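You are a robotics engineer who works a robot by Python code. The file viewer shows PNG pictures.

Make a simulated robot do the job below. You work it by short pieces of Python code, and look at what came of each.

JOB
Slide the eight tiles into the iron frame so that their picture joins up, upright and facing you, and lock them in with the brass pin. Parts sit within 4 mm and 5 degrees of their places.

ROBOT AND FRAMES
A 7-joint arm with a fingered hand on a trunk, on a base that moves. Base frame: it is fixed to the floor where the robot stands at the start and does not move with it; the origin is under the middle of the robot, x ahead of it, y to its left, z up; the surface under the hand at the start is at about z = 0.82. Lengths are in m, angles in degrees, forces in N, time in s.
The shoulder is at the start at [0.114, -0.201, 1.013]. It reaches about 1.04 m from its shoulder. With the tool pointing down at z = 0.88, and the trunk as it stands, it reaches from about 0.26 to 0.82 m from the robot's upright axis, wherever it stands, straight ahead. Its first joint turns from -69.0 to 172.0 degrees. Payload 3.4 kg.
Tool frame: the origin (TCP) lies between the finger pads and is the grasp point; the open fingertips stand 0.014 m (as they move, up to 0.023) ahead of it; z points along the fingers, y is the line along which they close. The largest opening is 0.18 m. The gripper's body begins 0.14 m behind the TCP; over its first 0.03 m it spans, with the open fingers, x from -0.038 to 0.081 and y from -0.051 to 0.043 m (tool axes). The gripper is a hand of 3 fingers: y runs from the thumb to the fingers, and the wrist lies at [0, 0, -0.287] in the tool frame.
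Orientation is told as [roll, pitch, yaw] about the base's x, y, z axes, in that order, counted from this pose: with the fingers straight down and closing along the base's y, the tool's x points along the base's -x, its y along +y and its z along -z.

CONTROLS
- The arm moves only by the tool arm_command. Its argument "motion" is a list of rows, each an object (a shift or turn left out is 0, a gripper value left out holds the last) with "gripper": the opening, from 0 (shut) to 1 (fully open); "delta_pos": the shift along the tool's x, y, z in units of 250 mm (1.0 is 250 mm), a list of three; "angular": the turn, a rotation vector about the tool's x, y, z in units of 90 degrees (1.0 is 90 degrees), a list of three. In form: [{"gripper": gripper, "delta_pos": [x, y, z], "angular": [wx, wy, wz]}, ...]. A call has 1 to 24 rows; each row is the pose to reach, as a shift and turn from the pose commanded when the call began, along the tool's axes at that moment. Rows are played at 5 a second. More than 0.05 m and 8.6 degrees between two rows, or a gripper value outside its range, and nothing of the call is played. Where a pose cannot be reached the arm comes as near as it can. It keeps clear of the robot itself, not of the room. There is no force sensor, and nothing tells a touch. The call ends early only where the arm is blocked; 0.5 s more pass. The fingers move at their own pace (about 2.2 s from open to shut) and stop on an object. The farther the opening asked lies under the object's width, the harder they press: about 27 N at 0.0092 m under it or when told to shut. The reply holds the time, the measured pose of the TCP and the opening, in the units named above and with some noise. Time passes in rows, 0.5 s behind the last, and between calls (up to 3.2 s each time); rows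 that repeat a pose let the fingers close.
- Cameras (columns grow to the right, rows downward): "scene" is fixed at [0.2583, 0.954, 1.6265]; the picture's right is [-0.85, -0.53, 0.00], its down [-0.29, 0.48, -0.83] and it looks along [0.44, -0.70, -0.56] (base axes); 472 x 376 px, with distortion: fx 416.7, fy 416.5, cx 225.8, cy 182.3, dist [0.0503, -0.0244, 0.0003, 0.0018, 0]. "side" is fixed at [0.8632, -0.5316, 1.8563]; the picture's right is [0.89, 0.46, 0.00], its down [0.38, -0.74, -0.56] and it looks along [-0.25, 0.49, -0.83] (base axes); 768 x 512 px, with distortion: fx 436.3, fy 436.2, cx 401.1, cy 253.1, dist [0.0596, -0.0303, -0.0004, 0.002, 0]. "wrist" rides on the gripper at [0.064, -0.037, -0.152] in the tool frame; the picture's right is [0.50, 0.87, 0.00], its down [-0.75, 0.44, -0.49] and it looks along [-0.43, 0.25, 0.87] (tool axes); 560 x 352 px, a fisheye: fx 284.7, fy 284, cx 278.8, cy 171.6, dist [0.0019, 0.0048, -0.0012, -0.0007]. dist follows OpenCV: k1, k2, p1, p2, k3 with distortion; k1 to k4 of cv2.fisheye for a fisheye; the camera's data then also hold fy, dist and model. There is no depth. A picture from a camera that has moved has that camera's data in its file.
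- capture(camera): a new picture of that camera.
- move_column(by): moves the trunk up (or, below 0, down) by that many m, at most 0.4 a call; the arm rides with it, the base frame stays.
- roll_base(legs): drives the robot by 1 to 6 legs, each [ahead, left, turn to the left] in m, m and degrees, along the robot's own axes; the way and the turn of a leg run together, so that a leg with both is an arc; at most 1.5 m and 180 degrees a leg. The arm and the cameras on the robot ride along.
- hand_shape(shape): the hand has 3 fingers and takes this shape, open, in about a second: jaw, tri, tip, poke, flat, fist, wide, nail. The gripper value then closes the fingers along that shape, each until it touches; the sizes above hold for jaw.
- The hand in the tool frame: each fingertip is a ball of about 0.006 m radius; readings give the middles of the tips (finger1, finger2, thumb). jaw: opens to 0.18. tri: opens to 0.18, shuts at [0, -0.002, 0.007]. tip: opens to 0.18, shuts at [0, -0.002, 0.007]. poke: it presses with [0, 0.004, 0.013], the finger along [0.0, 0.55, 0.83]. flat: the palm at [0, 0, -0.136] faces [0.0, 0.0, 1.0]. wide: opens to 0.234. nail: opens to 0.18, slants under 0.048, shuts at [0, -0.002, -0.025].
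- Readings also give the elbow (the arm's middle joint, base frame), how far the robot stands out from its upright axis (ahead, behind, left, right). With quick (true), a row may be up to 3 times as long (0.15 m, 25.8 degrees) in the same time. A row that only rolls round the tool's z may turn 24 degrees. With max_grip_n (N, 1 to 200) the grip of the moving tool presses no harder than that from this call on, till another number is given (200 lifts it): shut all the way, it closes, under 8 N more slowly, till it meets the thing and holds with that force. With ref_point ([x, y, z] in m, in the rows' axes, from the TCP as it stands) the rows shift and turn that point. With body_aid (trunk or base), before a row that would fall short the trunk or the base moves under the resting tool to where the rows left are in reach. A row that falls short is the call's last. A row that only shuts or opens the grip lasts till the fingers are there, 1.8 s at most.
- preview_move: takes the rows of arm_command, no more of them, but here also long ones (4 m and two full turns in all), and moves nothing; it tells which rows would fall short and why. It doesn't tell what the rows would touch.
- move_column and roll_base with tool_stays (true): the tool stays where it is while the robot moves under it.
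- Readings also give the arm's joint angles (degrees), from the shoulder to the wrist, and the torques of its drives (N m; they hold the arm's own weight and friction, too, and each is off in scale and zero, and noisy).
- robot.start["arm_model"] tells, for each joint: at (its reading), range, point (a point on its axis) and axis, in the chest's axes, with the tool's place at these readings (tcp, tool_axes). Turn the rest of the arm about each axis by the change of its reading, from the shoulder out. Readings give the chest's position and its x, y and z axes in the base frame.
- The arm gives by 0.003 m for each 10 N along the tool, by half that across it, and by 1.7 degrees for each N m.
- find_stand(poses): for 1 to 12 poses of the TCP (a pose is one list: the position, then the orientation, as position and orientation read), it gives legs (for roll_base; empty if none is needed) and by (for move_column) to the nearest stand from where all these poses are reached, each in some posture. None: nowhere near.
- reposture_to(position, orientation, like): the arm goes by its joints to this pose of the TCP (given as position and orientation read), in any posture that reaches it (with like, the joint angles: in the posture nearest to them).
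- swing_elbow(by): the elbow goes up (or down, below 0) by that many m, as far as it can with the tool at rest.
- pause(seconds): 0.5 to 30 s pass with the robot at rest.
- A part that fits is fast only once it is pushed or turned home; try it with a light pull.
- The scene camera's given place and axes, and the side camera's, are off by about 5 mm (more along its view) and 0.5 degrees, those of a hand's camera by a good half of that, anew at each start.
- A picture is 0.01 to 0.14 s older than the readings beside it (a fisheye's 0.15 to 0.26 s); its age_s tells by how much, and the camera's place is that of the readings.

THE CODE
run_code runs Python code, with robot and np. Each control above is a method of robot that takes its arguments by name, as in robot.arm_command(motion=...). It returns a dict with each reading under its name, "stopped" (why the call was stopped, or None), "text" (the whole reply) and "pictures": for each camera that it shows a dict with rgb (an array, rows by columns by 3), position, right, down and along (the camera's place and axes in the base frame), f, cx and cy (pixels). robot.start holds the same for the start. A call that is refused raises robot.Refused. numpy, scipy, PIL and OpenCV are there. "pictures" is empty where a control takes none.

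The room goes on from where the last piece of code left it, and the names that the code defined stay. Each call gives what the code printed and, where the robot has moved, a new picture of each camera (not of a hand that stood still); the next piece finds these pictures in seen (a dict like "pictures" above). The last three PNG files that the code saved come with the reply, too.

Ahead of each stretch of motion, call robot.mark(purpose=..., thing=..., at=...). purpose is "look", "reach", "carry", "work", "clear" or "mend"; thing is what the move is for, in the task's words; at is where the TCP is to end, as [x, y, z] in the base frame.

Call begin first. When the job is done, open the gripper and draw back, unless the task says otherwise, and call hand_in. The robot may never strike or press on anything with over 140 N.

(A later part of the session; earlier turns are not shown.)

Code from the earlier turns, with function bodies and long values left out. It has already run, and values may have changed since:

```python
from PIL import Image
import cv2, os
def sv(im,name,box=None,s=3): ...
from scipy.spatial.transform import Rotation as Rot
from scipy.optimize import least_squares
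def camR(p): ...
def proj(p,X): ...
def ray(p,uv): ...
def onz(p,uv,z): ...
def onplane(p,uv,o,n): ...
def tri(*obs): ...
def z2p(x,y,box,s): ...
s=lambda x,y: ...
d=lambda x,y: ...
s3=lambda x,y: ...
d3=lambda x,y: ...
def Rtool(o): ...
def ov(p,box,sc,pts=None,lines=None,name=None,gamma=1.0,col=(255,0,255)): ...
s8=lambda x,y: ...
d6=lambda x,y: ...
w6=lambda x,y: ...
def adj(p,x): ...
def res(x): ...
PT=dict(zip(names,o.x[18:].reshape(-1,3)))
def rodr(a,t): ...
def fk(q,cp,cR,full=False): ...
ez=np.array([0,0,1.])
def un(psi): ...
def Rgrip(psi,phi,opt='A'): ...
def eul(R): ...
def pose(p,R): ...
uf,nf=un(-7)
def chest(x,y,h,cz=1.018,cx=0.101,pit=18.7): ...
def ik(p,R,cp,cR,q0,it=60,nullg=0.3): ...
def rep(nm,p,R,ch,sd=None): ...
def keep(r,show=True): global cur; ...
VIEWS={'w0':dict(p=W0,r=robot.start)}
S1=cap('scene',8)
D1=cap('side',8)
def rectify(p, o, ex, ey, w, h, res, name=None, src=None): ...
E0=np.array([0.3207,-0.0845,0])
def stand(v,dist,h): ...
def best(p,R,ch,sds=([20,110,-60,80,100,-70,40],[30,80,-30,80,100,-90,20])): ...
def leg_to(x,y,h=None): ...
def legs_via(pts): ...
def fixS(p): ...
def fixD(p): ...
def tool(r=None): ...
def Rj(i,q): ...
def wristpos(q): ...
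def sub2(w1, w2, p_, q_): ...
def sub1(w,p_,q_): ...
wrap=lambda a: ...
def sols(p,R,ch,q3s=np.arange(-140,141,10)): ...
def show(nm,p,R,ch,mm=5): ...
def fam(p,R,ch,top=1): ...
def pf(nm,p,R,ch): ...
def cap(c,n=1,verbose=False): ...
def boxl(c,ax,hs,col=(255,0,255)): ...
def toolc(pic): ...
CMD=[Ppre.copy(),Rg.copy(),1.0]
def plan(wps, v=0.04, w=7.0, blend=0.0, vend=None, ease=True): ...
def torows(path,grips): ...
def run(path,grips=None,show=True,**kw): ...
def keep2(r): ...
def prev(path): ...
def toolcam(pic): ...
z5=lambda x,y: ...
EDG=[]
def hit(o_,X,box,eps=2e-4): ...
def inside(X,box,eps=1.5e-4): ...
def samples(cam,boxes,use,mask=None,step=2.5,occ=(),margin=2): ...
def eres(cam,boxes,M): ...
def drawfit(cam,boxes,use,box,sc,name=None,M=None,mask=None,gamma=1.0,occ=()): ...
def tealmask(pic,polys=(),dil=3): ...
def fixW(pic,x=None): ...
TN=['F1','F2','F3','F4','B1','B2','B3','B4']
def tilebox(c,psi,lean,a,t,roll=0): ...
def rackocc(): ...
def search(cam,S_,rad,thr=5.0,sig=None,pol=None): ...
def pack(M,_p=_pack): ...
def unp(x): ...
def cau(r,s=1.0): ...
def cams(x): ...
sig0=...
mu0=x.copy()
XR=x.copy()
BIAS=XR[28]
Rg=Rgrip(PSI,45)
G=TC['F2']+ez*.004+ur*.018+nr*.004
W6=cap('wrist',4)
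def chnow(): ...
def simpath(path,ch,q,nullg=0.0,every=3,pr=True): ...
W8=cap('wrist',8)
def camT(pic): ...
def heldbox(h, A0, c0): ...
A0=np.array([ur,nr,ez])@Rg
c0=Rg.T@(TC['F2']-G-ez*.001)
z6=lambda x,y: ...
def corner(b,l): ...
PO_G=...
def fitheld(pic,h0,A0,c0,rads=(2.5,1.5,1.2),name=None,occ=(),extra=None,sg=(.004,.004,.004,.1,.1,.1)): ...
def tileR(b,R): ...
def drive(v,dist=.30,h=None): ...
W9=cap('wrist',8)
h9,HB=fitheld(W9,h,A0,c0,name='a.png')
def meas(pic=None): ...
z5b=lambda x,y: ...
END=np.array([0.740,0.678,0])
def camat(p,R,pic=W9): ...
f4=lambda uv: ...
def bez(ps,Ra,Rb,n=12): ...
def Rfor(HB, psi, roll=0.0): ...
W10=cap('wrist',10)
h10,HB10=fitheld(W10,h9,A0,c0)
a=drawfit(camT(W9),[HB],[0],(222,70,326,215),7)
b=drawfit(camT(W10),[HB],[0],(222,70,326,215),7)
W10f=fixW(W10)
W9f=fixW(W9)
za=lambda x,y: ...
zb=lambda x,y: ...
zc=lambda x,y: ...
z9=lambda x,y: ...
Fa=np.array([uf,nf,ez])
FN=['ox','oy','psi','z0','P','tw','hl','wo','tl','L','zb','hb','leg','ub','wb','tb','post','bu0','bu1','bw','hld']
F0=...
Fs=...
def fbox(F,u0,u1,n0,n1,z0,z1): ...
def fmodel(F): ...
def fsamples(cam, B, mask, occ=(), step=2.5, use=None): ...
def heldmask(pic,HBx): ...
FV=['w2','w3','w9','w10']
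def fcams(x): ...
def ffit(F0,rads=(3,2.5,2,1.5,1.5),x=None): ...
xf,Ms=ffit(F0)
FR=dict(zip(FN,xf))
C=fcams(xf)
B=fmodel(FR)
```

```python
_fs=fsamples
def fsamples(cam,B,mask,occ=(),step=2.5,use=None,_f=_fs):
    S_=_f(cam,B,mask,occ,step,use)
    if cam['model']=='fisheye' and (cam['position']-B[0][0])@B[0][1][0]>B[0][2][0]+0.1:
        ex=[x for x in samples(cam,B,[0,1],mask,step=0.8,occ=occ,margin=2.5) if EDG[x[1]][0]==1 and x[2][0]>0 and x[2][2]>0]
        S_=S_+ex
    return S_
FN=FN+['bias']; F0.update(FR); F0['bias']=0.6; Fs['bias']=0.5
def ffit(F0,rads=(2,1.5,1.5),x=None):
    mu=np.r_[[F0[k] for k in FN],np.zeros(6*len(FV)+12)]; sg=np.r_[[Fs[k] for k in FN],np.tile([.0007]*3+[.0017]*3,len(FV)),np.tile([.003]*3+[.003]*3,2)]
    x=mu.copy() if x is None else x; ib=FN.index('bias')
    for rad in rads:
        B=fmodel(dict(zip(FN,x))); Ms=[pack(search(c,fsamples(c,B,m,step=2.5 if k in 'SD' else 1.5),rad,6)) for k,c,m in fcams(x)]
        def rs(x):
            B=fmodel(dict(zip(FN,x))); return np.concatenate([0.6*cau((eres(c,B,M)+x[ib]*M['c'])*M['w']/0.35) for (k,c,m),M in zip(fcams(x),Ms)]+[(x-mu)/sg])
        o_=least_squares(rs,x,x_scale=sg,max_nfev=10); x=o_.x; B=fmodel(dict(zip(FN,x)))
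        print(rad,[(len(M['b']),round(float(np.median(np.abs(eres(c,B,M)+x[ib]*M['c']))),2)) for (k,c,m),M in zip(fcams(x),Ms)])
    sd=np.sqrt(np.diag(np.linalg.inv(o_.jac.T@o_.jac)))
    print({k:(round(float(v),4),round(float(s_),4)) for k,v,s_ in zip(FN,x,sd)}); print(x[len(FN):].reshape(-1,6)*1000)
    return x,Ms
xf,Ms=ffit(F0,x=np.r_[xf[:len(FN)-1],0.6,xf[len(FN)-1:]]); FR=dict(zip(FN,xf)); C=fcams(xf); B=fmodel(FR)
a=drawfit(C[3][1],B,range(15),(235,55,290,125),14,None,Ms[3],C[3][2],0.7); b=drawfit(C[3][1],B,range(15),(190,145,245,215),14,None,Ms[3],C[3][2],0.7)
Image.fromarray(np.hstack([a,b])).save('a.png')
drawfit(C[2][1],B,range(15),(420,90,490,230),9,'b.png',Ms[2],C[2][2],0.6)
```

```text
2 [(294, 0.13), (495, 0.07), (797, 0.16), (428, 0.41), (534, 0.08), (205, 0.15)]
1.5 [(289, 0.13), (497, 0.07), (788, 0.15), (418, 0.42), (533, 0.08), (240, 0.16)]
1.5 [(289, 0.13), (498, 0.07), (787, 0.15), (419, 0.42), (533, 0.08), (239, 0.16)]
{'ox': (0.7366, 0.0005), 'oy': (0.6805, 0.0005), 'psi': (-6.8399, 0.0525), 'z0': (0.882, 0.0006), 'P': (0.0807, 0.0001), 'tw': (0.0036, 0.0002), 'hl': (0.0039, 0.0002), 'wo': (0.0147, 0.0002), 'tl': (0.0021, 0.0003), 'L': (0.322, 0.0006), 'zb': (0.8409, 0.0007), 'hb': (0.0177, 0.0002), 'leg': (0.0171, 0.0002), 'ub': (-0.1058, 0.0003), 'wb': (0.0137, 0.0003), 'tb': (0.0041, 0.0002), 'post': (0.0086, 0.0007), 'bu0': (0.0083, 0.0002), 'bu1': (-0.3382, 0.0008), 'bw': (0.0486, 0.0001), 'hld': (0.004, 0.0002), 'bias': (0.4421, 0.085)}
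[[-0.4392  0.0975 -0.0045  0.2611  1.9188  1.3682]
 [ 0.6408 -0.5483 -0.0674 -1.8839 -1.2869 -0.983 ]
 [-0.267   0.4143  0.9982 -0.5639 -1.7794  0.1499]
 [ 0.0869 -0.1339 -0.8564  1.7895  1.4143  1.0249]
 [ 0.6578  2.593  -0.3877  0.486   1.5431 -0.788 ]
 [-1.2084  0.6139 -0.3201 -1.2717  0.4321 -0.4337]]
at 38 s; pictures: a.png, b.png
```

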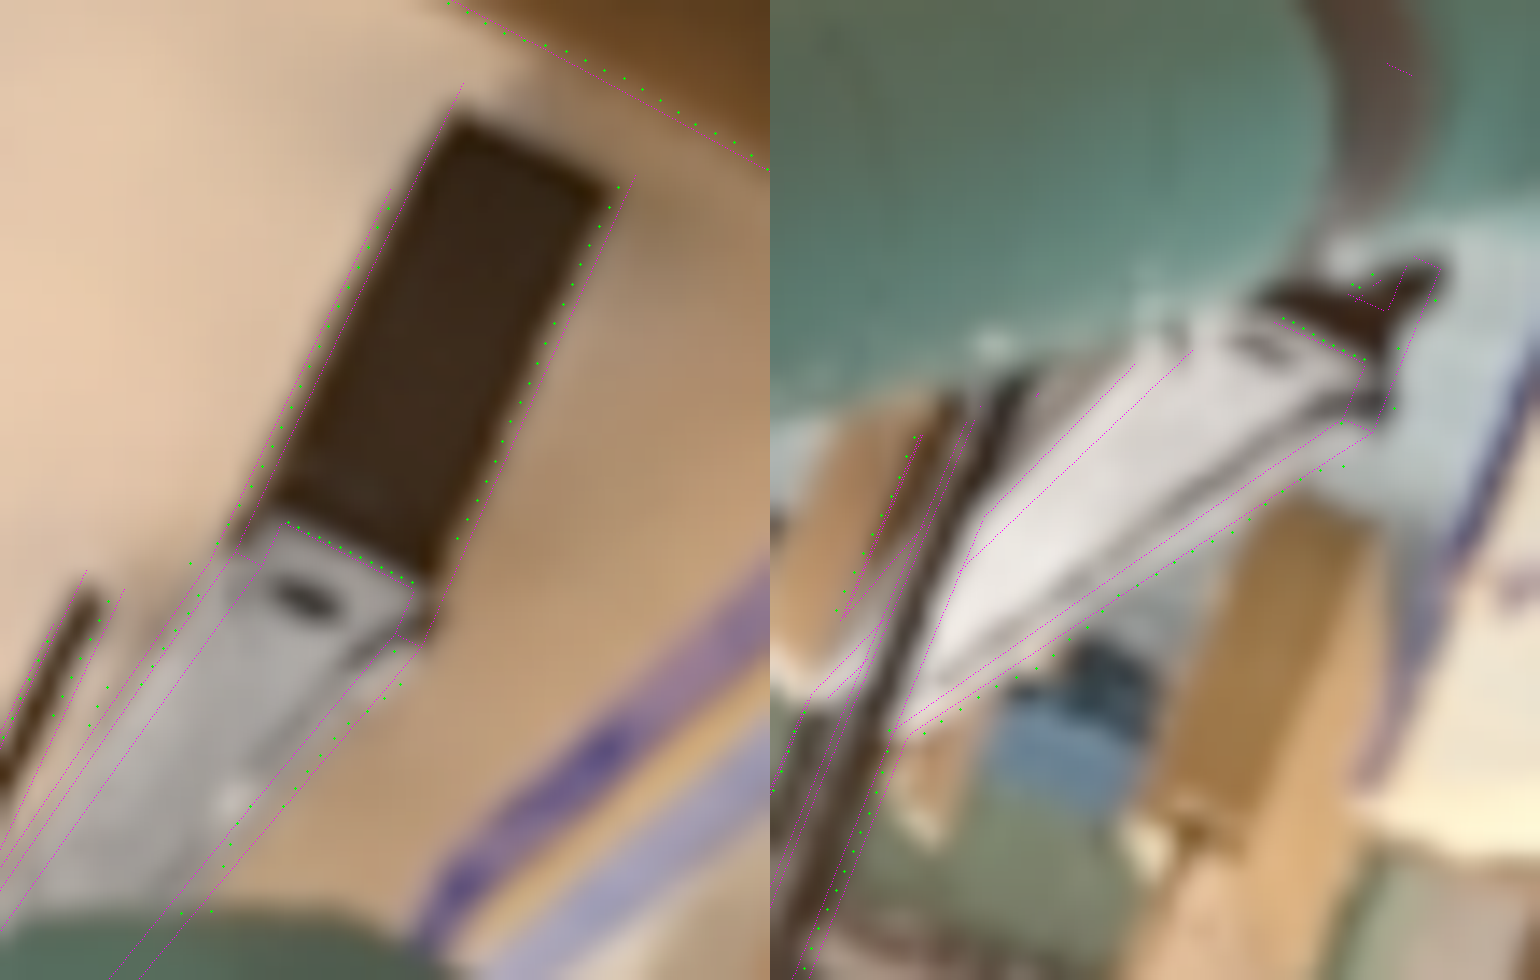

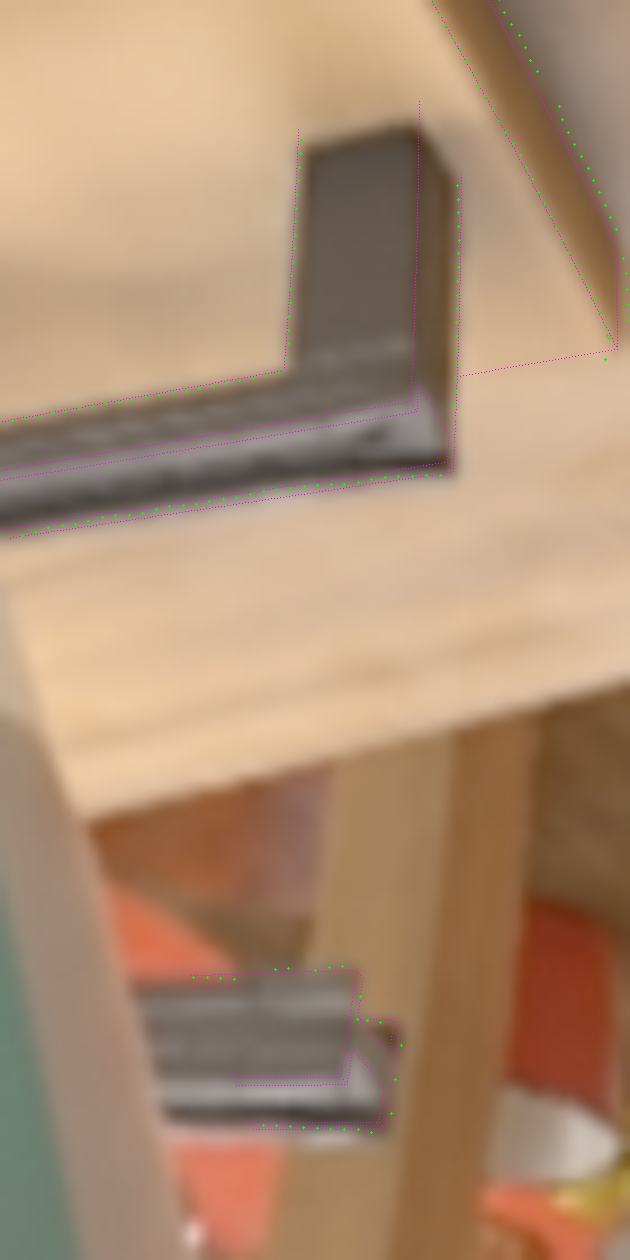

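```python
def fmodel2(F):
    B=fmodel(F); return B[:14]+[fbox(F,F['bu1'],F['bu0'],-F['bw'],F['bw'],0.823,F['zb']-0.0006)]
def fsamples(cam,B,mask,occ=(),step=2.5,use=None):
    S_=samples(cam,B,range(14) if use is None else use,mask,step=step,occ=occ,margin=1.5)
    if S_:
        uv=np.array([x[3] for x in S_]); nn=np.array([x[4] for x in S_]); ok=np.ones(len(S_),bool)
        for dd in(0.4,1.2,2.2):
            X=cam['position']+ray(cam,uv+nn*dd)*3
            for b in B[:14]: ok&=~hit(cam['position'],X,b,0)
        near=cam['model']=='fisheye' and abs((cam['position']-B[0][0])@B[0][1][1])<0.1
        # seen end-on the rails' shiny tops have no clean outline: keep only short end edges, leg and top rail there
        S_=[x for x,k in zip(S_,ok) if k and x[5] and not(near and EDG[x[1]][0]==0 and x[0] in(0,3,5,7,9))]
    if cam['model']=='fisheye' and (cam['position']-B[0][0])@B[0][1][0]>B[0][2][0]+0.1:
        S_=S_+[x for x in samples(cam,B,[0,1],mask,step=0.8,occ=occ,margin=2.5) if EDG[x[1]][0]==1 and x[2][0]>0 and x[2][2]>0]
    return S_
def ffit(F0,rads=(2,1.5,1.2),x=None):
    mu=np.r_[[F0[k] for k in FN],np.zeros(6*len(FV)+12)]; sg=np.r_[[Fs[k] for k in FN],np.tile([.0007]*3+[.0017]*3,len(FV)),np.tile([.003]*3+[.003]*3,2)]
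    x=mu.copy() if x is None else x; ib=FN.index('bias')
    for rad in rads:
        B=fmodel2(dict(zip(FN,x))); Ms=[pack(search(c,fsamples(c,B,m,step=2.5 if k in 'SD' else 1.2),rad,6)) for k,c,m in fcams(x)]
        def rs(x):
            B=fmodel2(dict(zip(FN,x))); return np.concatenate([0.6*cau((eres(c,B,M)+x[ib]*M['c'])*M['w']/0.3) for (k,c,m),M in zip(fcams(x),Ms)]+[(x-mu)/sg])
        o_=least_squares(rs,x,x_scale=sg,max_nfev=10); x=o_.x; B=fmodel2(dict(zip(FN,x)))
        print(rad,[(len(M['b']),round(float(np.median(np.abs(eres(c,B,M)+x[ib]*M['c']))),2)) for (k,c,m),M in zip(fcams(x),Ms)])
    sd=np.sqrt(np.diag(np.linalg.inv(o_.jac.T@o_.jac)))
    print({k:(round(float(v),4),round(float(s_),4)) for k,v,s_ in zip(FN,x,sd)}); print(x[len(FN):].reshape(-1,6)*1000)
    return x,Ms
xf[FN.index('zb')]+=0.002; F0.update(dict(zip(FN,xf)))
xf,Ms=ffit(F0,x=xf); FR=dict(zip(FN,xf)); C=fcams(xf); FB=fmodel2(FR)
a=drawfit(C[3][1],FB,range(14),(235,55,290,125),14,None,Ms[3],C[3][2],0.7); b=drawfit(C[3][1],FB,range(14),(190,145,245,215),14,None,Ms[3],C[3][2],0.7)
Image.fromarray(np.hstack([a,b])).save('a.png')
drawfit(C[3][1],FB,range(14),(160,200,230,285),12,'b.png',Ms[3],C[3][2],0.7)
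h10,HB10=fitheld(W10,h10,A0,c0,name='c.png')
```

```text
2 [(187, 0.1), (505, 0.07), (656, 0.15), (230, 0.18), (399, 0.06), (133, 0.13)]
1.5 [(185, 0.1), (505, 0.07), (624, 0.14), (226, 0.18), (397, 0.06), (132, 0.12)]
1.2 [(185, 0.1), (502, 0.07), (622, 0.14), (227, 0.17), (397, 0.06), (130, 0.12)]
{'ox': (0.7368, 0.0005), 'oy': (0.6808, 0.0005), 'psi': (-6.8741, 0.054), 'z0': (0.8823, 0.0006), 'P': (0.0806, 0.0001), 'tw': (0.004, 0.0002), 'hl': (0.0036, 0.0002), 'wo': (0.0144, 0.0002), 'tl': (0.0021, 0.0003), 'L': (0.3219, 0.0006), 'zb': (0.8434, 0.0007), 'hb': (0.0177, 0.003), 'leg': (0.0171, 0.0002), 'ub': (-0.106, 0.0002), 'wb': (0.0138, 0.0002), 'tb': (0.0038, 0.0002), 'post': (0.0086, 0.0006), 'bu0': (0.0083, 0.003), 'bu1': (-0.3382, 0.006), 'bw': (0.0486, 0.003), 'hld': (0.0039, 0.0002), 'bias': (0.3847, 0.0825)}
[[-0.5698  0.2991 -0.0594  0.8875  1.4532  1.7561]
 [ 0.6129 -0.6613  0.1596 -1.6038 -0.8765 -1.5125]
 [-0.1648  0.4991  0.7483 -0.3628 -2.2174  0.4797]
 [ 0.1336 -0.3056 -0.869   1.3913  0.0816  1.6122]
 [ 0.4483  2.708  -0.2528  0.9238  1.3401 -0.7171]
 [-0.7788  0.1002 -0.0643 -0.9423  0.7248 -0.3819]]
held n 229 med 0.18 shift [ 1.1   1.08 -1.49] rot [ 2.48  3.1  -0.58] sd [0.18 0.06 0.28 0.07 0.09 0.05]
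at 38 s; pictures: a.png, b.png, c.png
```

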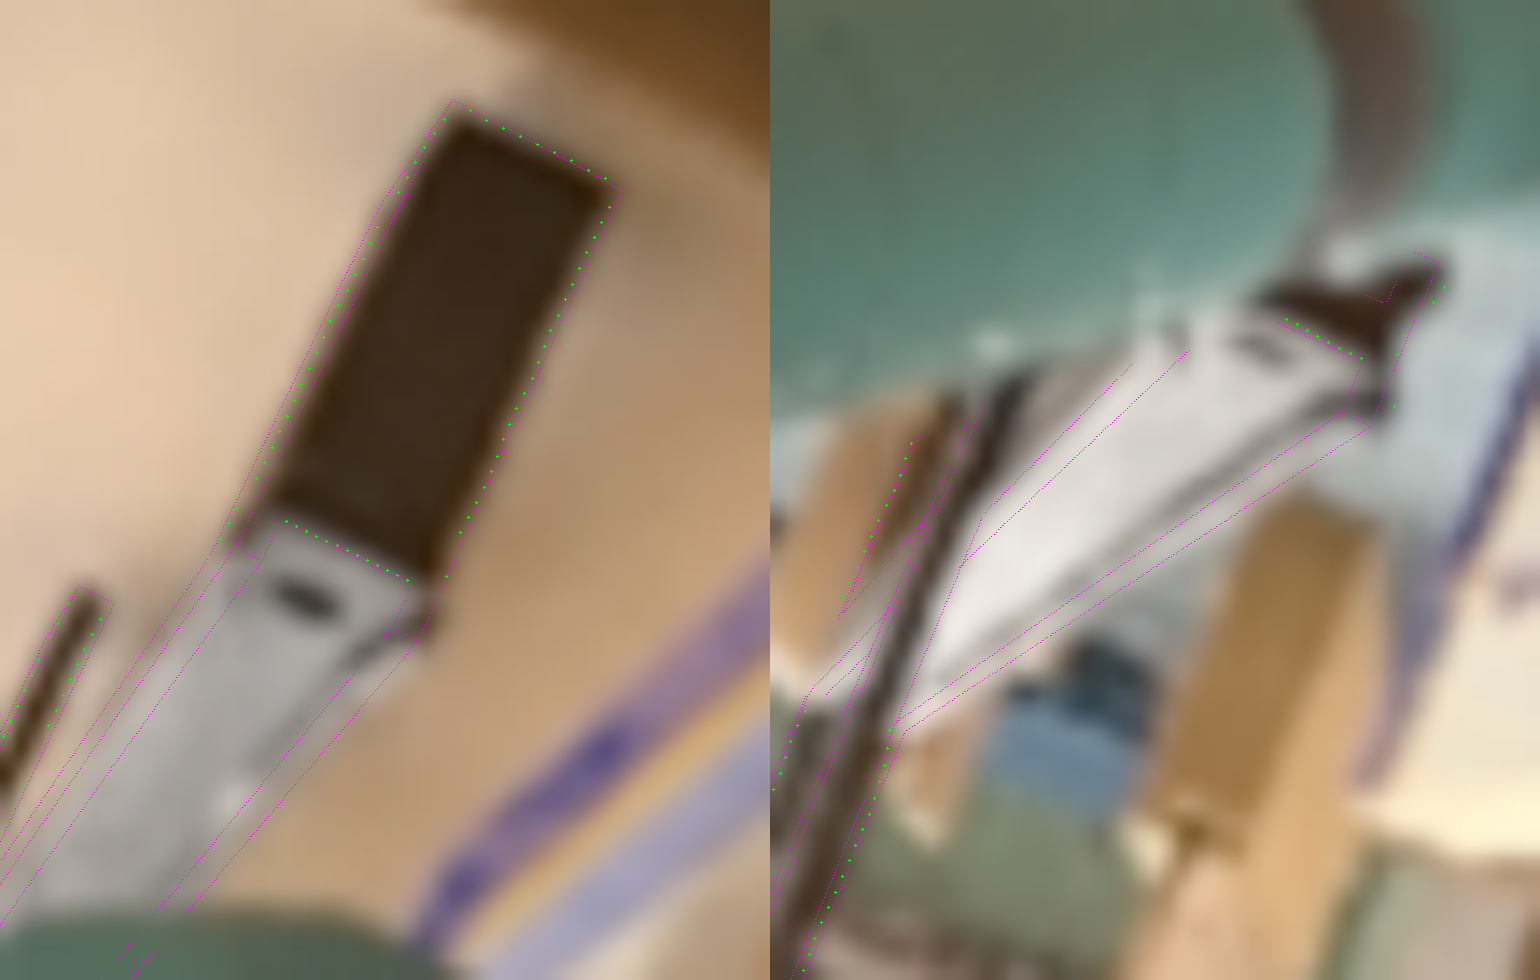

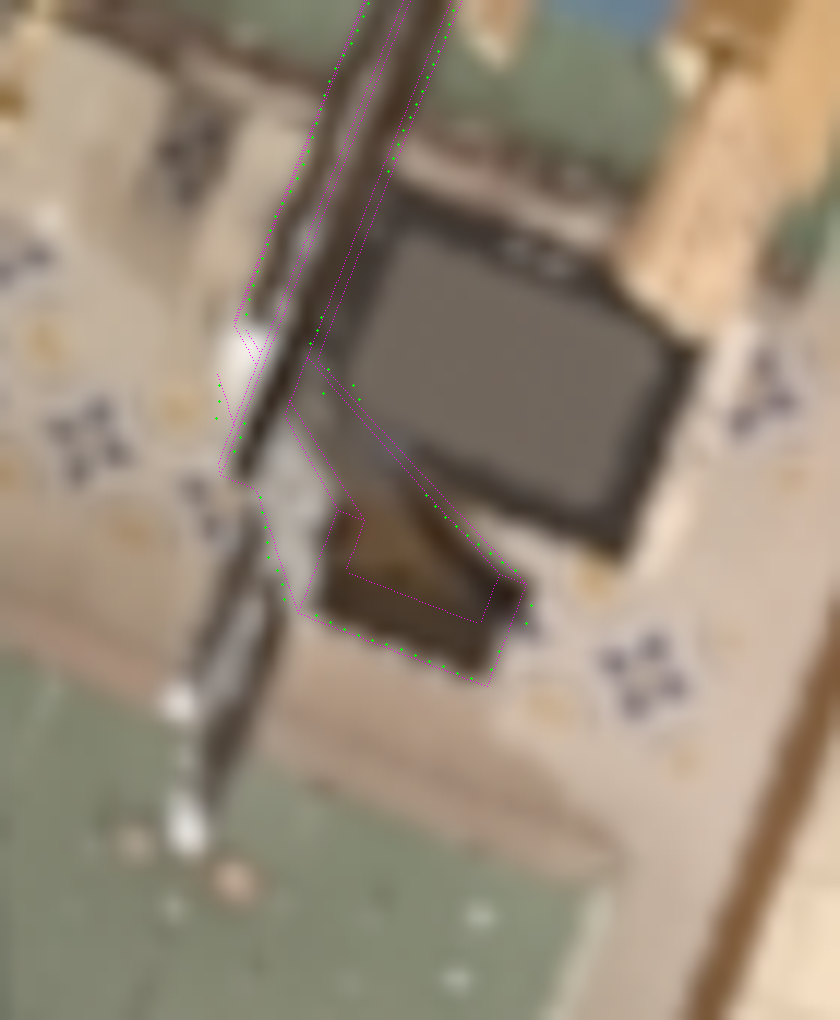

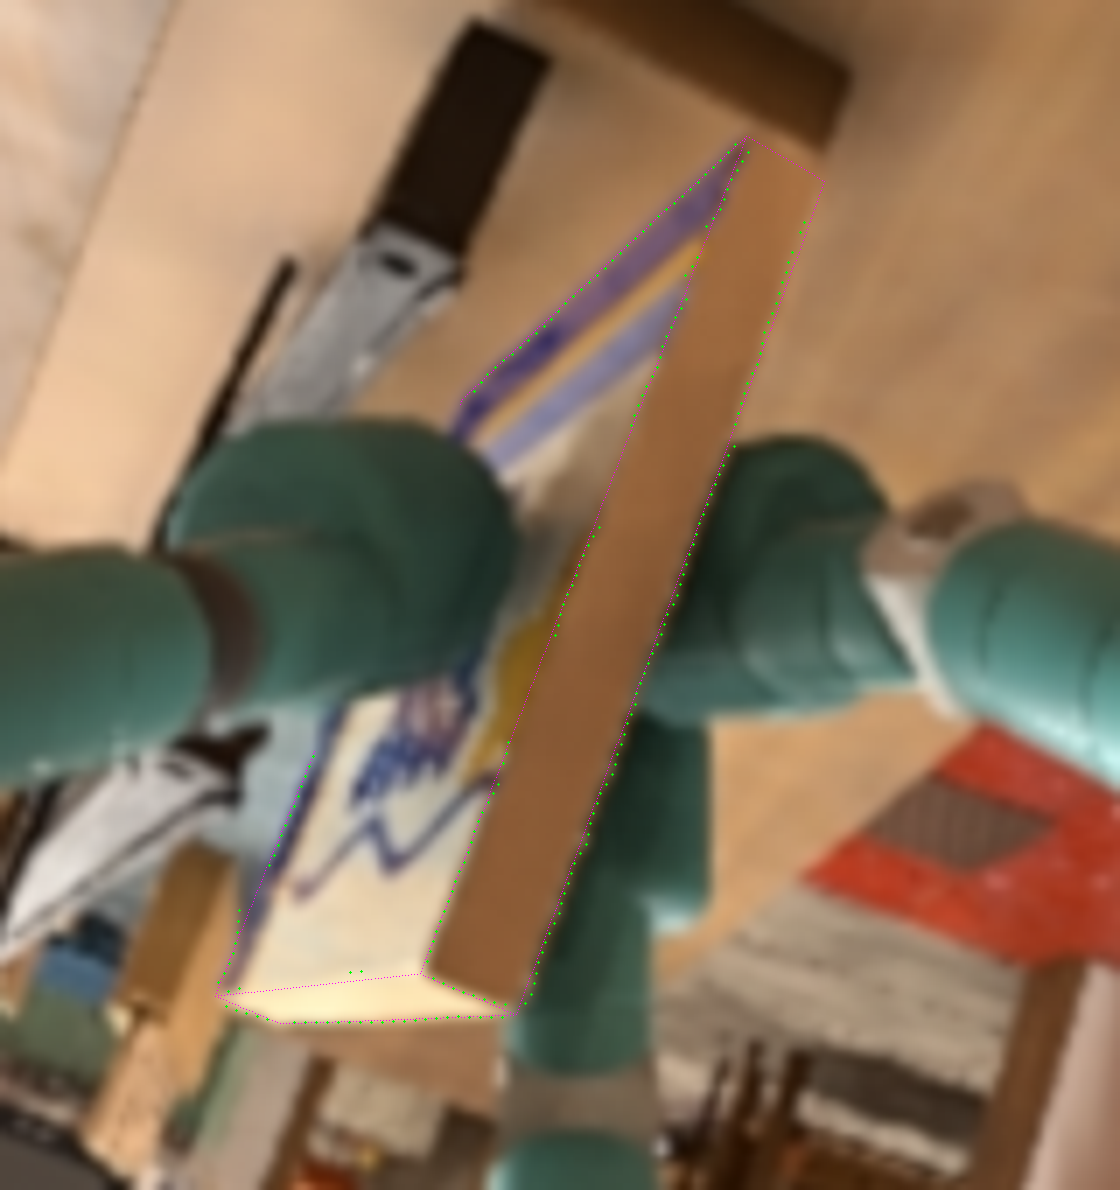

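```python
BIAS=0.45
PO_34=[[(88,352),(92,200),(102,142),(140,136),(215,128),(220,152),(145,182),(155,352)],[(405,352),(408,178),(385,165),(410,140),(450,140),(468,220),(470,352)],[(264,352),(268,200),(292,200),(296,352)]]
VIEWS['w6']['mask']=tealmask(W6,PO_34); VIEWS['w8']['mask']=heldmask(W8,HB)
WV=('w0','w1','w2','w4','w5','w6')
x=np.r_[XR,np.zeros(6)]; x[28]=BIAS
sig1=np.r_[sig0[:53],np.tile([.0007]*3+[.0017]*3,6)]; sig1[28]=0.05; mu1=np.r_[mu0,np.zeros(6)]; mu1[28]=BIAS
for rad in(2,1.5,1.2):
    B=unp(x); Mt=[pack(search(c,samples(c,B,range(8),m,occ=rackocc()),rad*(1.5 if k in('w5','w6') else 1),8)) for k,c,m in cams(x)]
    def rs(x):
        B=unp(x); return np.concatenate([0.6*cau((eres(c,B,M)+x[28]*M['c'])*M['w']/0.35) for (k,c,m),M in zip(cams(x),Mt)]+[(x-mu1)/sig1])
    o_=least_squares(rs,x,x_scale=sig1,max_nfev=10); x=o_.x
print([ (len(M['b']),round(float(np.median(np.abs(eres(c,unp(x),M)+x[28]*M['c']))),2)) for (k,c,m),M in zip(cams(x),Mt)])
print(x[:6],x[18:29]*[1000,1000,1,1,1,1,1,1000,1000,1000,1]); print(x[53:].reshape(-1,6)*1000)
XR2=x.copy()
```

```text
[(310, 0.16), (237, 0.1), (115, 0.16), (384, 0.18), (608, 0.17), (599, 0.16), (150, 0.19), (269, 0.11)]
[-0.001   0.0002  0.0005 -0.0014 -0.0009 -0.0028] [ 73.6081   7.745    6.8517   0.8842   0.9573   0.6443  -0.0998  97.0188   0.0849 119.7564   0.5845]
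[[ 0.2942  0.1725  0.3716  0.369  -1.0271  0.156 ]
 [ 0.0543  0.1274  0.0022  0.519  -0.1279  0.1438]
 [-0.0699 -0.0393  0.153  -0.6867  0.0011  0.8127]
 [ 0.0882  0.3628 -0.3797  0.7537 -0.132  -0.4164]
 [-0.2021 -0.3931 -0.0863  0.0934  1.8543  0.1004]
 [-0.1304 -0.3438 -0.039  -0.3736 -1.8771  0.2345]]
at 38 s; pictures: none, as the robot has not moved
```

```python
PSI=6.87; ur,nr=un(PSI); TA,TT=0.0737,0.00775; BIAS=0.5
WX=XR2[:6].copy(); TC={nm:b[0].copy() for nm,b in zip(TN,unp(XR2))}
tv=lambda X:np.array([np.array(X)[:2]@nr[:2],np.array(X)[:2]@ur[:2]])
W_=lambda p_,v_,z:nr*p_+ur*v_+ez*z
for k in('m1','m2','m3','m4','holder'): print(k,tv(PT[k]))
for k in TN: print(k,tv(TC[k]))
FC=np.array([FR['ox'],FR['oy'],0])-un(FR['psi'])[0]*0.17; print('frame grip',FC,tv(FC),'edge',tv(E0))
print('basket',[tv(x_) for x_ in onz(fixD(D1),[d3(522,255),d3(720,310),d3(790,135),d3(603,100)],0.92)])
def chs(p_,v_,h,dz=0): b=W_(p_,v_,0); return chest(b[0],b[1],h,cz=1.267+dz,cx=0.0105,pit=1.5)
def bestq(p,R,ch,sds):
    out=[]
    for s_ in sds:
        q,e,m,el=ik(p,R,*ch,s_,it=45)
        if e<0.002: out.append((min(m,q[3]-25,abs(q[5])-10),q,el))
    return max(out,key=lambda a:a[0]) if out else None
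NS=([20,115,-60,90,-60,70,20],[50,115,-90,100,-70,70,40])
RB=lambda phi:Rgrip(PSI,phi,'B')
tg={'insL0':(W_(.457,-.17,.925),RB(-45)),'insU1':(W_(.457,-.05,1.005),RB(-45)),'F1':(TC['F1'],RB(-45)),'F4':(TC['F4'],RB(-45)),'F4+':(TC['F4'],RB(45)),'B1':(TC['B1'],RB(-45)),'B4up':(TC['B4']+ez*.03,RB(-45)),'B2+':(TC['B2'],RB(45)),'place':(W_(.457,.08,1.04),RB(0))}
for h in(50,65,81):
    for p_,v_ in((-.08,-.25),(-.08,-.38),(-.12,-.45)):
        c_=chs(p_,v_,h); o=[]
        for k,(p,R) in tg.items():
            b=bestq(p,R,c_,NS); o.append('%s:%s'%(k,'--' if b is None else '%.0f'%b[0]))
        print(h,p_,v_,' '.join(o))
```

```text
m1 [0.5385 0.188 ]
m2 [ 0.5361 -0.1888]
m3 [ 0.3777 -0.1909]
m4 [ 0.3781 -0.5251]
holder [ 0.456  -0.4774]
F1 [ 0.6278 -0.1764]
F2 [ 0.6279 -0.2728]
F3 [ 0.6277 -0.3706]
F4 [ 0.6273 -0.4671]
B1 [ 0.7473 -0.1763]
B2 [ 0.7473 -0.2729]
B3 [ 0.7476 -0.3701]
B4 [ 0.7475 -0.4674]
frame grip [0.7164 0.512  0.    ] [0.7725 0.4226] edge [ 0.3083 -0.1223]
basket [array([0.346, 0.35 ]), array([0.5646, 0.3442]), array([0.5548, 0.6361]), array([0.3357, 0.623 ])]
50 -0.08 -0.25 insL0:12 insU1:31 F1:34 F4:45 F4+:11 B1:25 B4up:-3 B2+:-- place:26
50 -0.08 -0.38 insL0:29 insU1:41 F1:43 F4:38 F4+:11 B1:19 B4up:21 B2+:-- place:12
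50 -0.12 -0.45 insL0:39 insU1:49 F1:34 F4:41 F4+:11 B1:-- B4up:6 B2+:-- place:--
65 -0.08 -0.25 insL0:8 insU1:15 F1:21 F4:30 F4+:31 B1:39 B4up:15 B2+:9 place:23
65 -0.08 -0.38 insL0:4 insU1:32 F1:18 F4:36 F4+:8 B1:34 B4up:34 B2+:-- place:23
65 -0.12 -0.45 insL0:15 insU1:45 F1:32 F4:34 F4+:10 B1:12 B4up:22 B2+:-- place:-4
81 -0.08 -0.25 insL0:6 insU1:13 F1:23 F4:5 F4+:35 B1:34 B4up:-15 B2+:18 place:26
81 -0.08 -0.38 insL0:1 insU1:10 F1:12 F4:14 F4+:36 B1:34 B4up:25 B2+:3 place:21
81 -0.12 -0.45 insL0:-0 insU1:19 F1:14 F4:20 F4+:9 B1:30 B4up:29 B2+:-- place:21
at 38 s; pictures: none, as the robot has not moved
```

```python
FS=([30,125,-100,110,80,-60,70],[50,130,-110,120,70,-75,70])
NSm=([20,115,-60,70,-70,90,-140],[50,115,-90,70,-70,80,-140])
for p_,v_,h in((0.0,.10,81),(-.03,.08,81),(-.03,.14,81),(-.07,.10,81)):
    c_=chs(p_,v_,h); print(p_,v_,h)
    for k,p,R,sd_ in(('F2',G,Rg,FS),('F2up',G+ez*.1,Rg,FS),('pickN',FC+ez*1.035,Rgrip(-6.87,0),NSm),('pickN up',FC+ez*1.14,Rgrip(-6.87,0),NSm),('pickFl',FC+ez*1.035,Rgrip(-6.87,0),FS),('mid',W_(.6,.17,1.09),Rgrip(-90,0),([20,125,-60,110,-60,90,-50],)),('place',W_(.457,.08,1.04),RB(0),NS),('place2',W_(.457,.08,1.09),RB(0),NS)):
        b=bestq(p,R,c_,sd_); print('  ',k,None if b is None else ('%.0f'%b[0],np.round(b[1])))
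```

```text
0.0 0.1 81
   F2 ('24', array([ 10., 122., -97., 120.,  72., -47.,  87.]))
   F2up ('11', array([  9., 136., -93., 126.,  82., -48.,  75.]))
   pickN ('22', array([ -44.,  122.,    8.,   52.,  -45.,   75., -121.]))
   pickN up ('21', array([ -37.,  125.,    8.,   46.,  -46.,   87., -123.]))
   pickFl ('16', array([ 90.,  73., -79.,  74.,  87., -99.,  88.]))
   mid ('19', array([ 48., 128., -56., 110., -67.,  80., -21.]))
   place ('4', array([ 77., 143., -75., 138., -78.,  85.,  70.]))
   place2 ('5', array([ 79., 142., -66., 136., -71.,  94.,  71.]))
-0.03 0.08 81
   F2 ('27', array([ 13., 120., -94., 116.,  78., -53.,  81.]))
   F2up ('13', array([ 19., 134., -91., 121.,  84., -60.,  70.]))
   pickN ('12', array([ -54.,  127.,    5.,   39.,  -33.,   77., -129.]))
   pickN up ('5', array([ -50.,  131.,    3.,   30.,  -31.,   89., -132.]))
   pickFl ('17', array([ 92.,  66., -82.,  60.,  86., -98.,  81.]))
   mid ('21', array([ 41., 126., -52., 104., -65.,  78., -24.]))
   place ('8', array([ 71., 139., -73., 133., -77.,  82.,  70.]))
   place2 ('8', array([ 72., 139., -65., 131., -71.,  90.,  70.]))
-0.03 0.14 81
   F2 ('27', array([  1., 120., -96., 113.,  77., -37.,  82.]))
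   F2up ('14', array([  6., 133., -96., 118.,  86., -42.,  68.]))
   pickN ('25', array([ -41.,  118.,    5.,   50.,  -47.,   76., -126.]))
   pickN up ('18', array([ -35.,  123.,    5.,   43.,  -46.,   88., -128.]))
   pickFl ('16', array([ 87.,  76., -76.,  72.,  86., -99.,  83.]))
   mid ('16', array([ 52., 131., -62., 106., -67.,  80., -29.]))
   place None
   place2 ('0', array([ 82., 147., -70., 131., -74.,  97.,  60.]))
-0.07 0.1 81
   F2 ('29', array([  7., 118., -91., 108.,  84., -48.,  74.]))
   F2up ('16', array([ 15., 131., -90., 113.,  89., -56.,  64.]))
   pickN ('2', array([ -62.,  130.,   -8.,   27.,  -13.,   81., -140.]))
   pickN up ('-8', array([ -62.,  137.,  -52.,   17.,   32.,   95., -148.]))
   pickFl ('17', array([ 92.,  63., -79.,  47.,  83., -98.,  71.]))
   mid ('21', array([ 40., 126., -55.,  98., -63.,  77., -32.]))
   place ('7', array([ 70., 140., -75., 127., -76.,  81.,  62.]))
   place2 ('7', array([ 72., 140., -68., 125., -72.,  89.,  61.]))
at 38 s; pictures: none, as the robot has not moved
```

```python
def drive(p_,v_,h=None,**kw):
    b=W_(p_,v_,0); p0,R0=tool(); b0=np.array(cur['robot x, y, heading'])
    r=keep(robot.roll_base(legs=legs_via([(b[0],b[1],h)]),**kw),False)
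    b1=np.array(r['robot x, y, heading']); p1,R1=tool()
    if not kw.get('tool_stays'):
        dyaw=np.degrees(Rot.from_matrix(R1@CMD[1].T).as_rotvec()[2])
        CMD[1]=Rot.from_euler('z',dyaw,degrees=True).as_matrix()@CMD[1]; CMD[0]=p1.copy()
    print('base',b1,tv(b1),r['stopped']); keep2(r); return r
robot.mark(purpose='mend',thing='tile with the right-hand grapes, back to its rack',at=[float(v) for v in G])
Rs=Rfor(HB10,PSI); Pc=W_(.648,.665,1.0)
path=plan(bez([CMD[0],END+uf*.11-nf*.13+ez*.985,Pc],CMD[1],Rs),v=0.035)
r=run(path)
r=drive(-.01,.09)
W11=cap('wrist',6); VIEWS['w11']=dict(p=W11,r=cur)
h11,HB11=fitheld(W11,h10,A0,c0,name='a.png',rads=(4,2.5,1.5,1.2))
```

```text
t 41.2 pos [0.5643, 0.7369, 1.0012] ori [3.1, -47.8, -84.4] gap 0.0103 err mm [ 0.5 -0.8  1.2] q [43.5, 125.7, -80.1, 131.8, 82.2, -97.4, 85.0]
base [-0.0094  0.0807 81.8   ] [0.0003 0.0812] None
t 45.2 pos [0.6464, -0.028, 1.0018] ori [3.1, -47.8, -83.2] gap 0.0103 err mm [0. 0. 0.] q [43.5, 125.8, -80.0, 132.0, 82.2, -97.4, 85.1]
held n 256 med 0.17 shift [ 1.71  0.85 -2.39] rot [ 2.72  3.6  -0.48] sd [0.12 0.05 0.18 0.05 0.08 0.05]
at 45 s; pictures: scene, wrist, side, a.png
```

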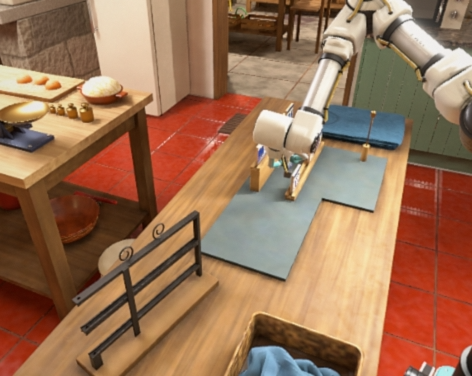

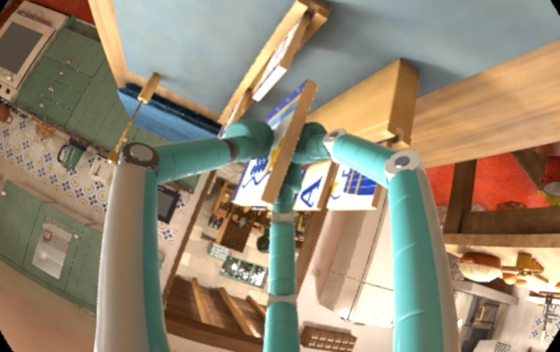

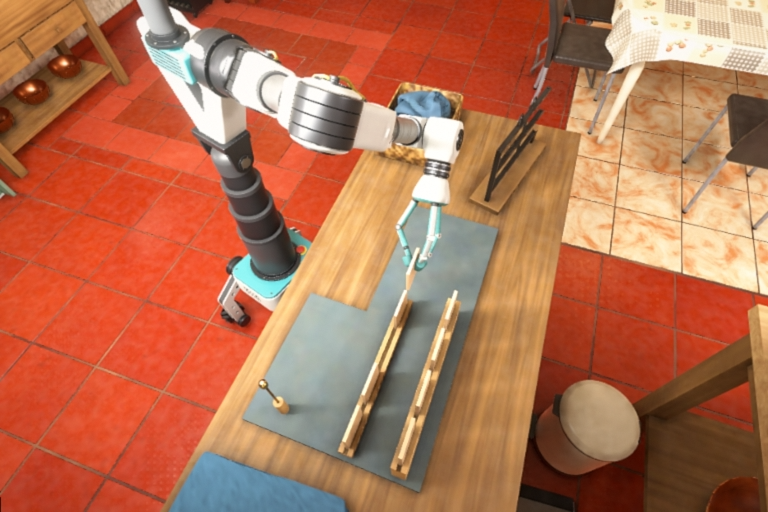

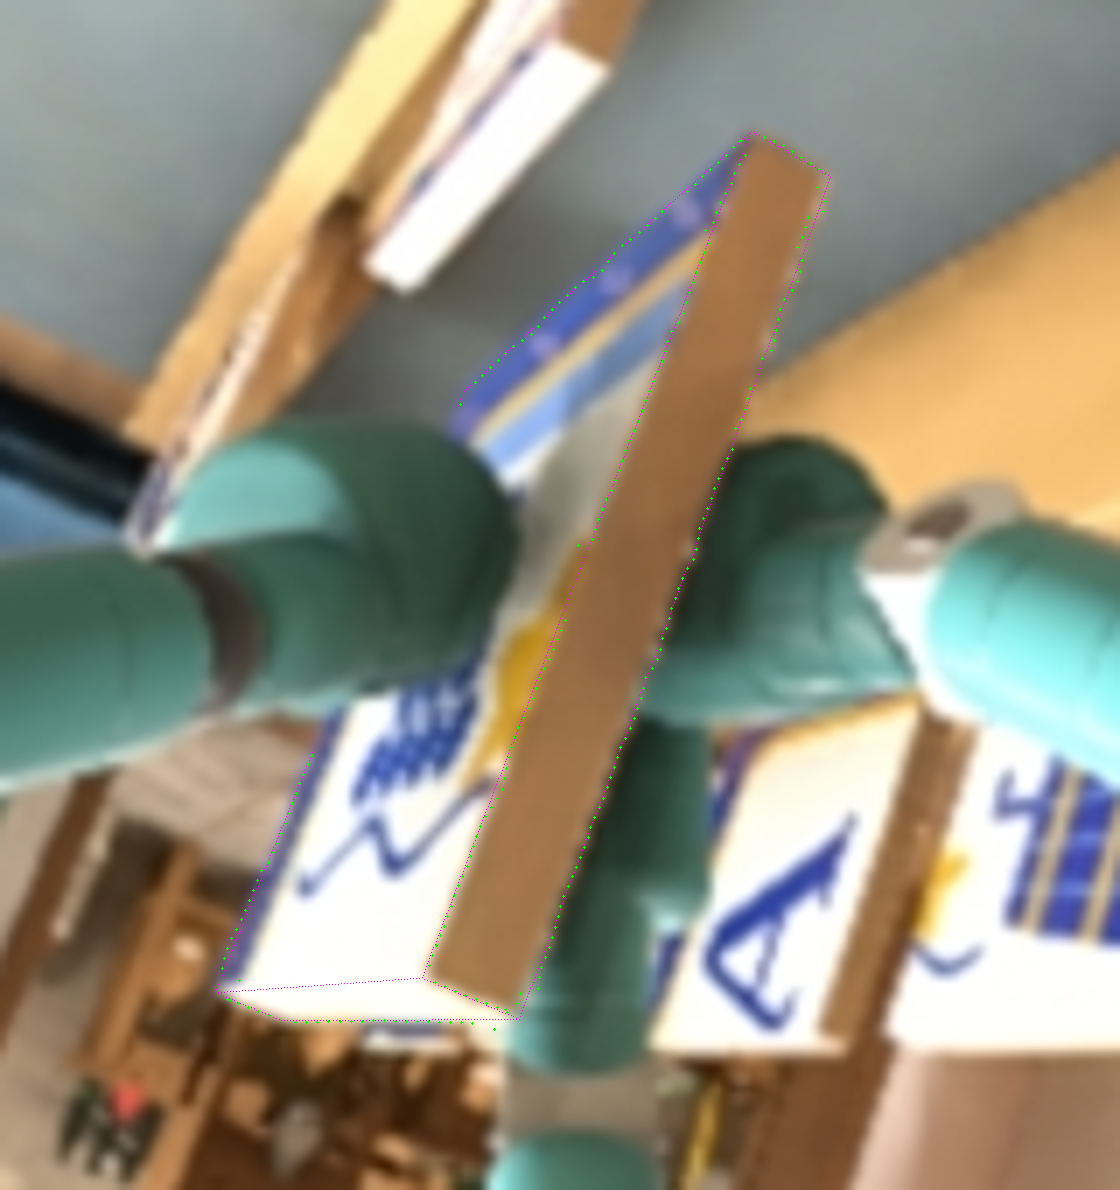

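```python
def rackboxes(names): return [tilebox(TC[t],PSI,0,TA,TT) for t in names]
def fitcam(pic,B,mask,sfun,rads=(3,2,1.5),thr=8,sg=(.0008,.0017),name=None,box=(150,0,450,300),x0=None,gamma=1.0,sc=4):
    base=fixW(pic); x=np.zeros(6) if x0 is None else x0; s_=np.r_[[sg[0]]*3,[sg[1]]*3]
    for rad in rads:
        c=adj(base,x); M=pack(search(c,sfun(c,B,mask),rad,thr))
        o_=least_squares(lambda x:np.r_[0.6*cau((eres(adj(base,x),B,M)+BIAS*M['c'])*M['w']/0.3),x/s_],x,x_scale=s_); x=o_.x
    c=adj(base,x); rr=eres(c,B,M)+BIAS*M['c']
    print('cam n',len(rr),'med',np.round(np.median(np.abs(rr)),2),'corr',np.round(x*1000,2),'sd',np.round(np.sqrt(np.diag(np.linalg.inv(o_.jac.T@o_.jac)))*1000,2))
    if name: drawfit(c,B,range(min(len(B),14)),box,sc,name,M,mask,gamma)
    # true tool pose implied by this camera pose
    ct=camT(pic); R=camR(c).T@camR(ct); p=c['position']-R@ct['position']
    return p,R,c
def tcp_for(HB,centre,psi,roll=0.0):
    R=Rfor(HB,psi,roll); return np.array(centre)-R@HB[0],R
def tile_in(HB,p,R,centre,psi):
    u,n=un(psi); A=np.array([u,n,ez]); c=(p+R@HB[0]-centre)@A.T; Aw=HB[1]@R.T@A.T
    return 'centre du,dn,dz mm %s yaw %.2f roll %.2f lean %.2f'%(np.round(c*1000,2),np.degrees(np.arctan2(-Aw[0,1],Aw[0,0])),np.degrees(np.arcsin(Aw[0,2])),np.degrees(np.arcsin(Aw[1,2])))
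def correct(pt,Rt,pm,Rm):
    # command that takes the true tool pose (pm,Rm) to (pt,Rt)
    return CMD[0]+CMD[1]@Rm.T@(pt-pm), CMD[1]@Rm.T@Rt
rsamp=lambda c,B,m:samples(c,B,range(len(B)),m,occ=rackocc())
pm,Rm,_=fitcam(W11,rackboxes([t for t in TN if t!='F2']),heldmask(W11,HB11),rsamp)
print(pm-CMD[0],eul(Rm),eul(CMD[1])); CMD[0],CMD[1]=pm,Rm
pt,Rt=tcp_for(HB11,TC['F2']+ez*.02,PSI)
path=plan([(pt+ez*.088+ur*.03,Rt,.035),(pt+ez*.066,Rt,.03),(pt,Rt,.022)])
simpath(path,chnow(),cur['joint angles'])
r=run(path)
W12=cap('wrist',6)
h12,HB12=fitheld(W12,h11,A0,c0,name='a.png',extra=None)
pm,Rm,_=fitcam(W12,rackboxes([t for t in TN if t!='F2']),heldmask(W12,HB12),rsamp,name='b.png')
print(tile_in(HB12,pm,Rm,TC['F2'],PSI))
```

```text
cam n 254 med 0.17 corr [0.08 3.01 0.3  0.29 0.52 0.71] sd [0.23 0.25 0.33 1.16 1.05 0.67]
[ 0.0012  0.0024 -0.0011] [  2.9762 -47.7859 -83.0912] [  3.1802 -48.0822 -83.2596]
   [ 0.648 -0.04   1.   ] [ 43. 126. -81. 131.  81. -96.  84.] m13 e0.0000 [ 0.51 -0.1   1.42]
   [ 0.652 -0.136  0.996] [ 43. 135. -94. 132.  73. -85.  78.] m12 e0.0000 [ 0.47 -0.14  1.45]
   [ 0.657 -0.18   0.949] [  44.  133. -106.  128.   66.  -77.   80.] m14 e0.0000 [ 0.48 -0.14  1.43]
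   [ 0.657 -0.18   0.908] [  45.  127. -111.  125.   63.  -75.   84.] m19 e0.0000 [ 0.5  -0.12  1.41]
t 47.9 pos [0.6565, -0.1823, 0.9074] ori [3.5, -48.7, -84.1] gap 0.0102 err mm [-0.2 -2.2 -0.4] q [45.4, 128.2, -111.4, 125.9, 62.4, -74.6, 84.5]
held n 266 med 0.25 shift [ 2.35  0.76 -3.04] rot [ 2.73  4.08 -0.3 ] sd [0.13 0.05 0.2  0.06 0.08 0.05]
cam n 344 med 0.33 corr [ 0.08  0.39 -0.48 -1.82 -4.38  1.06] sd [0.11 0.06 0.11 0.8  0.9  0.37]
centre du,dn,dz mm [-1.18 -0.16 20.07] yaw -0.07 roll 0.31 lean 0.34
at 48 s; pictures: scene, wrist, side, a.png, b.png
```

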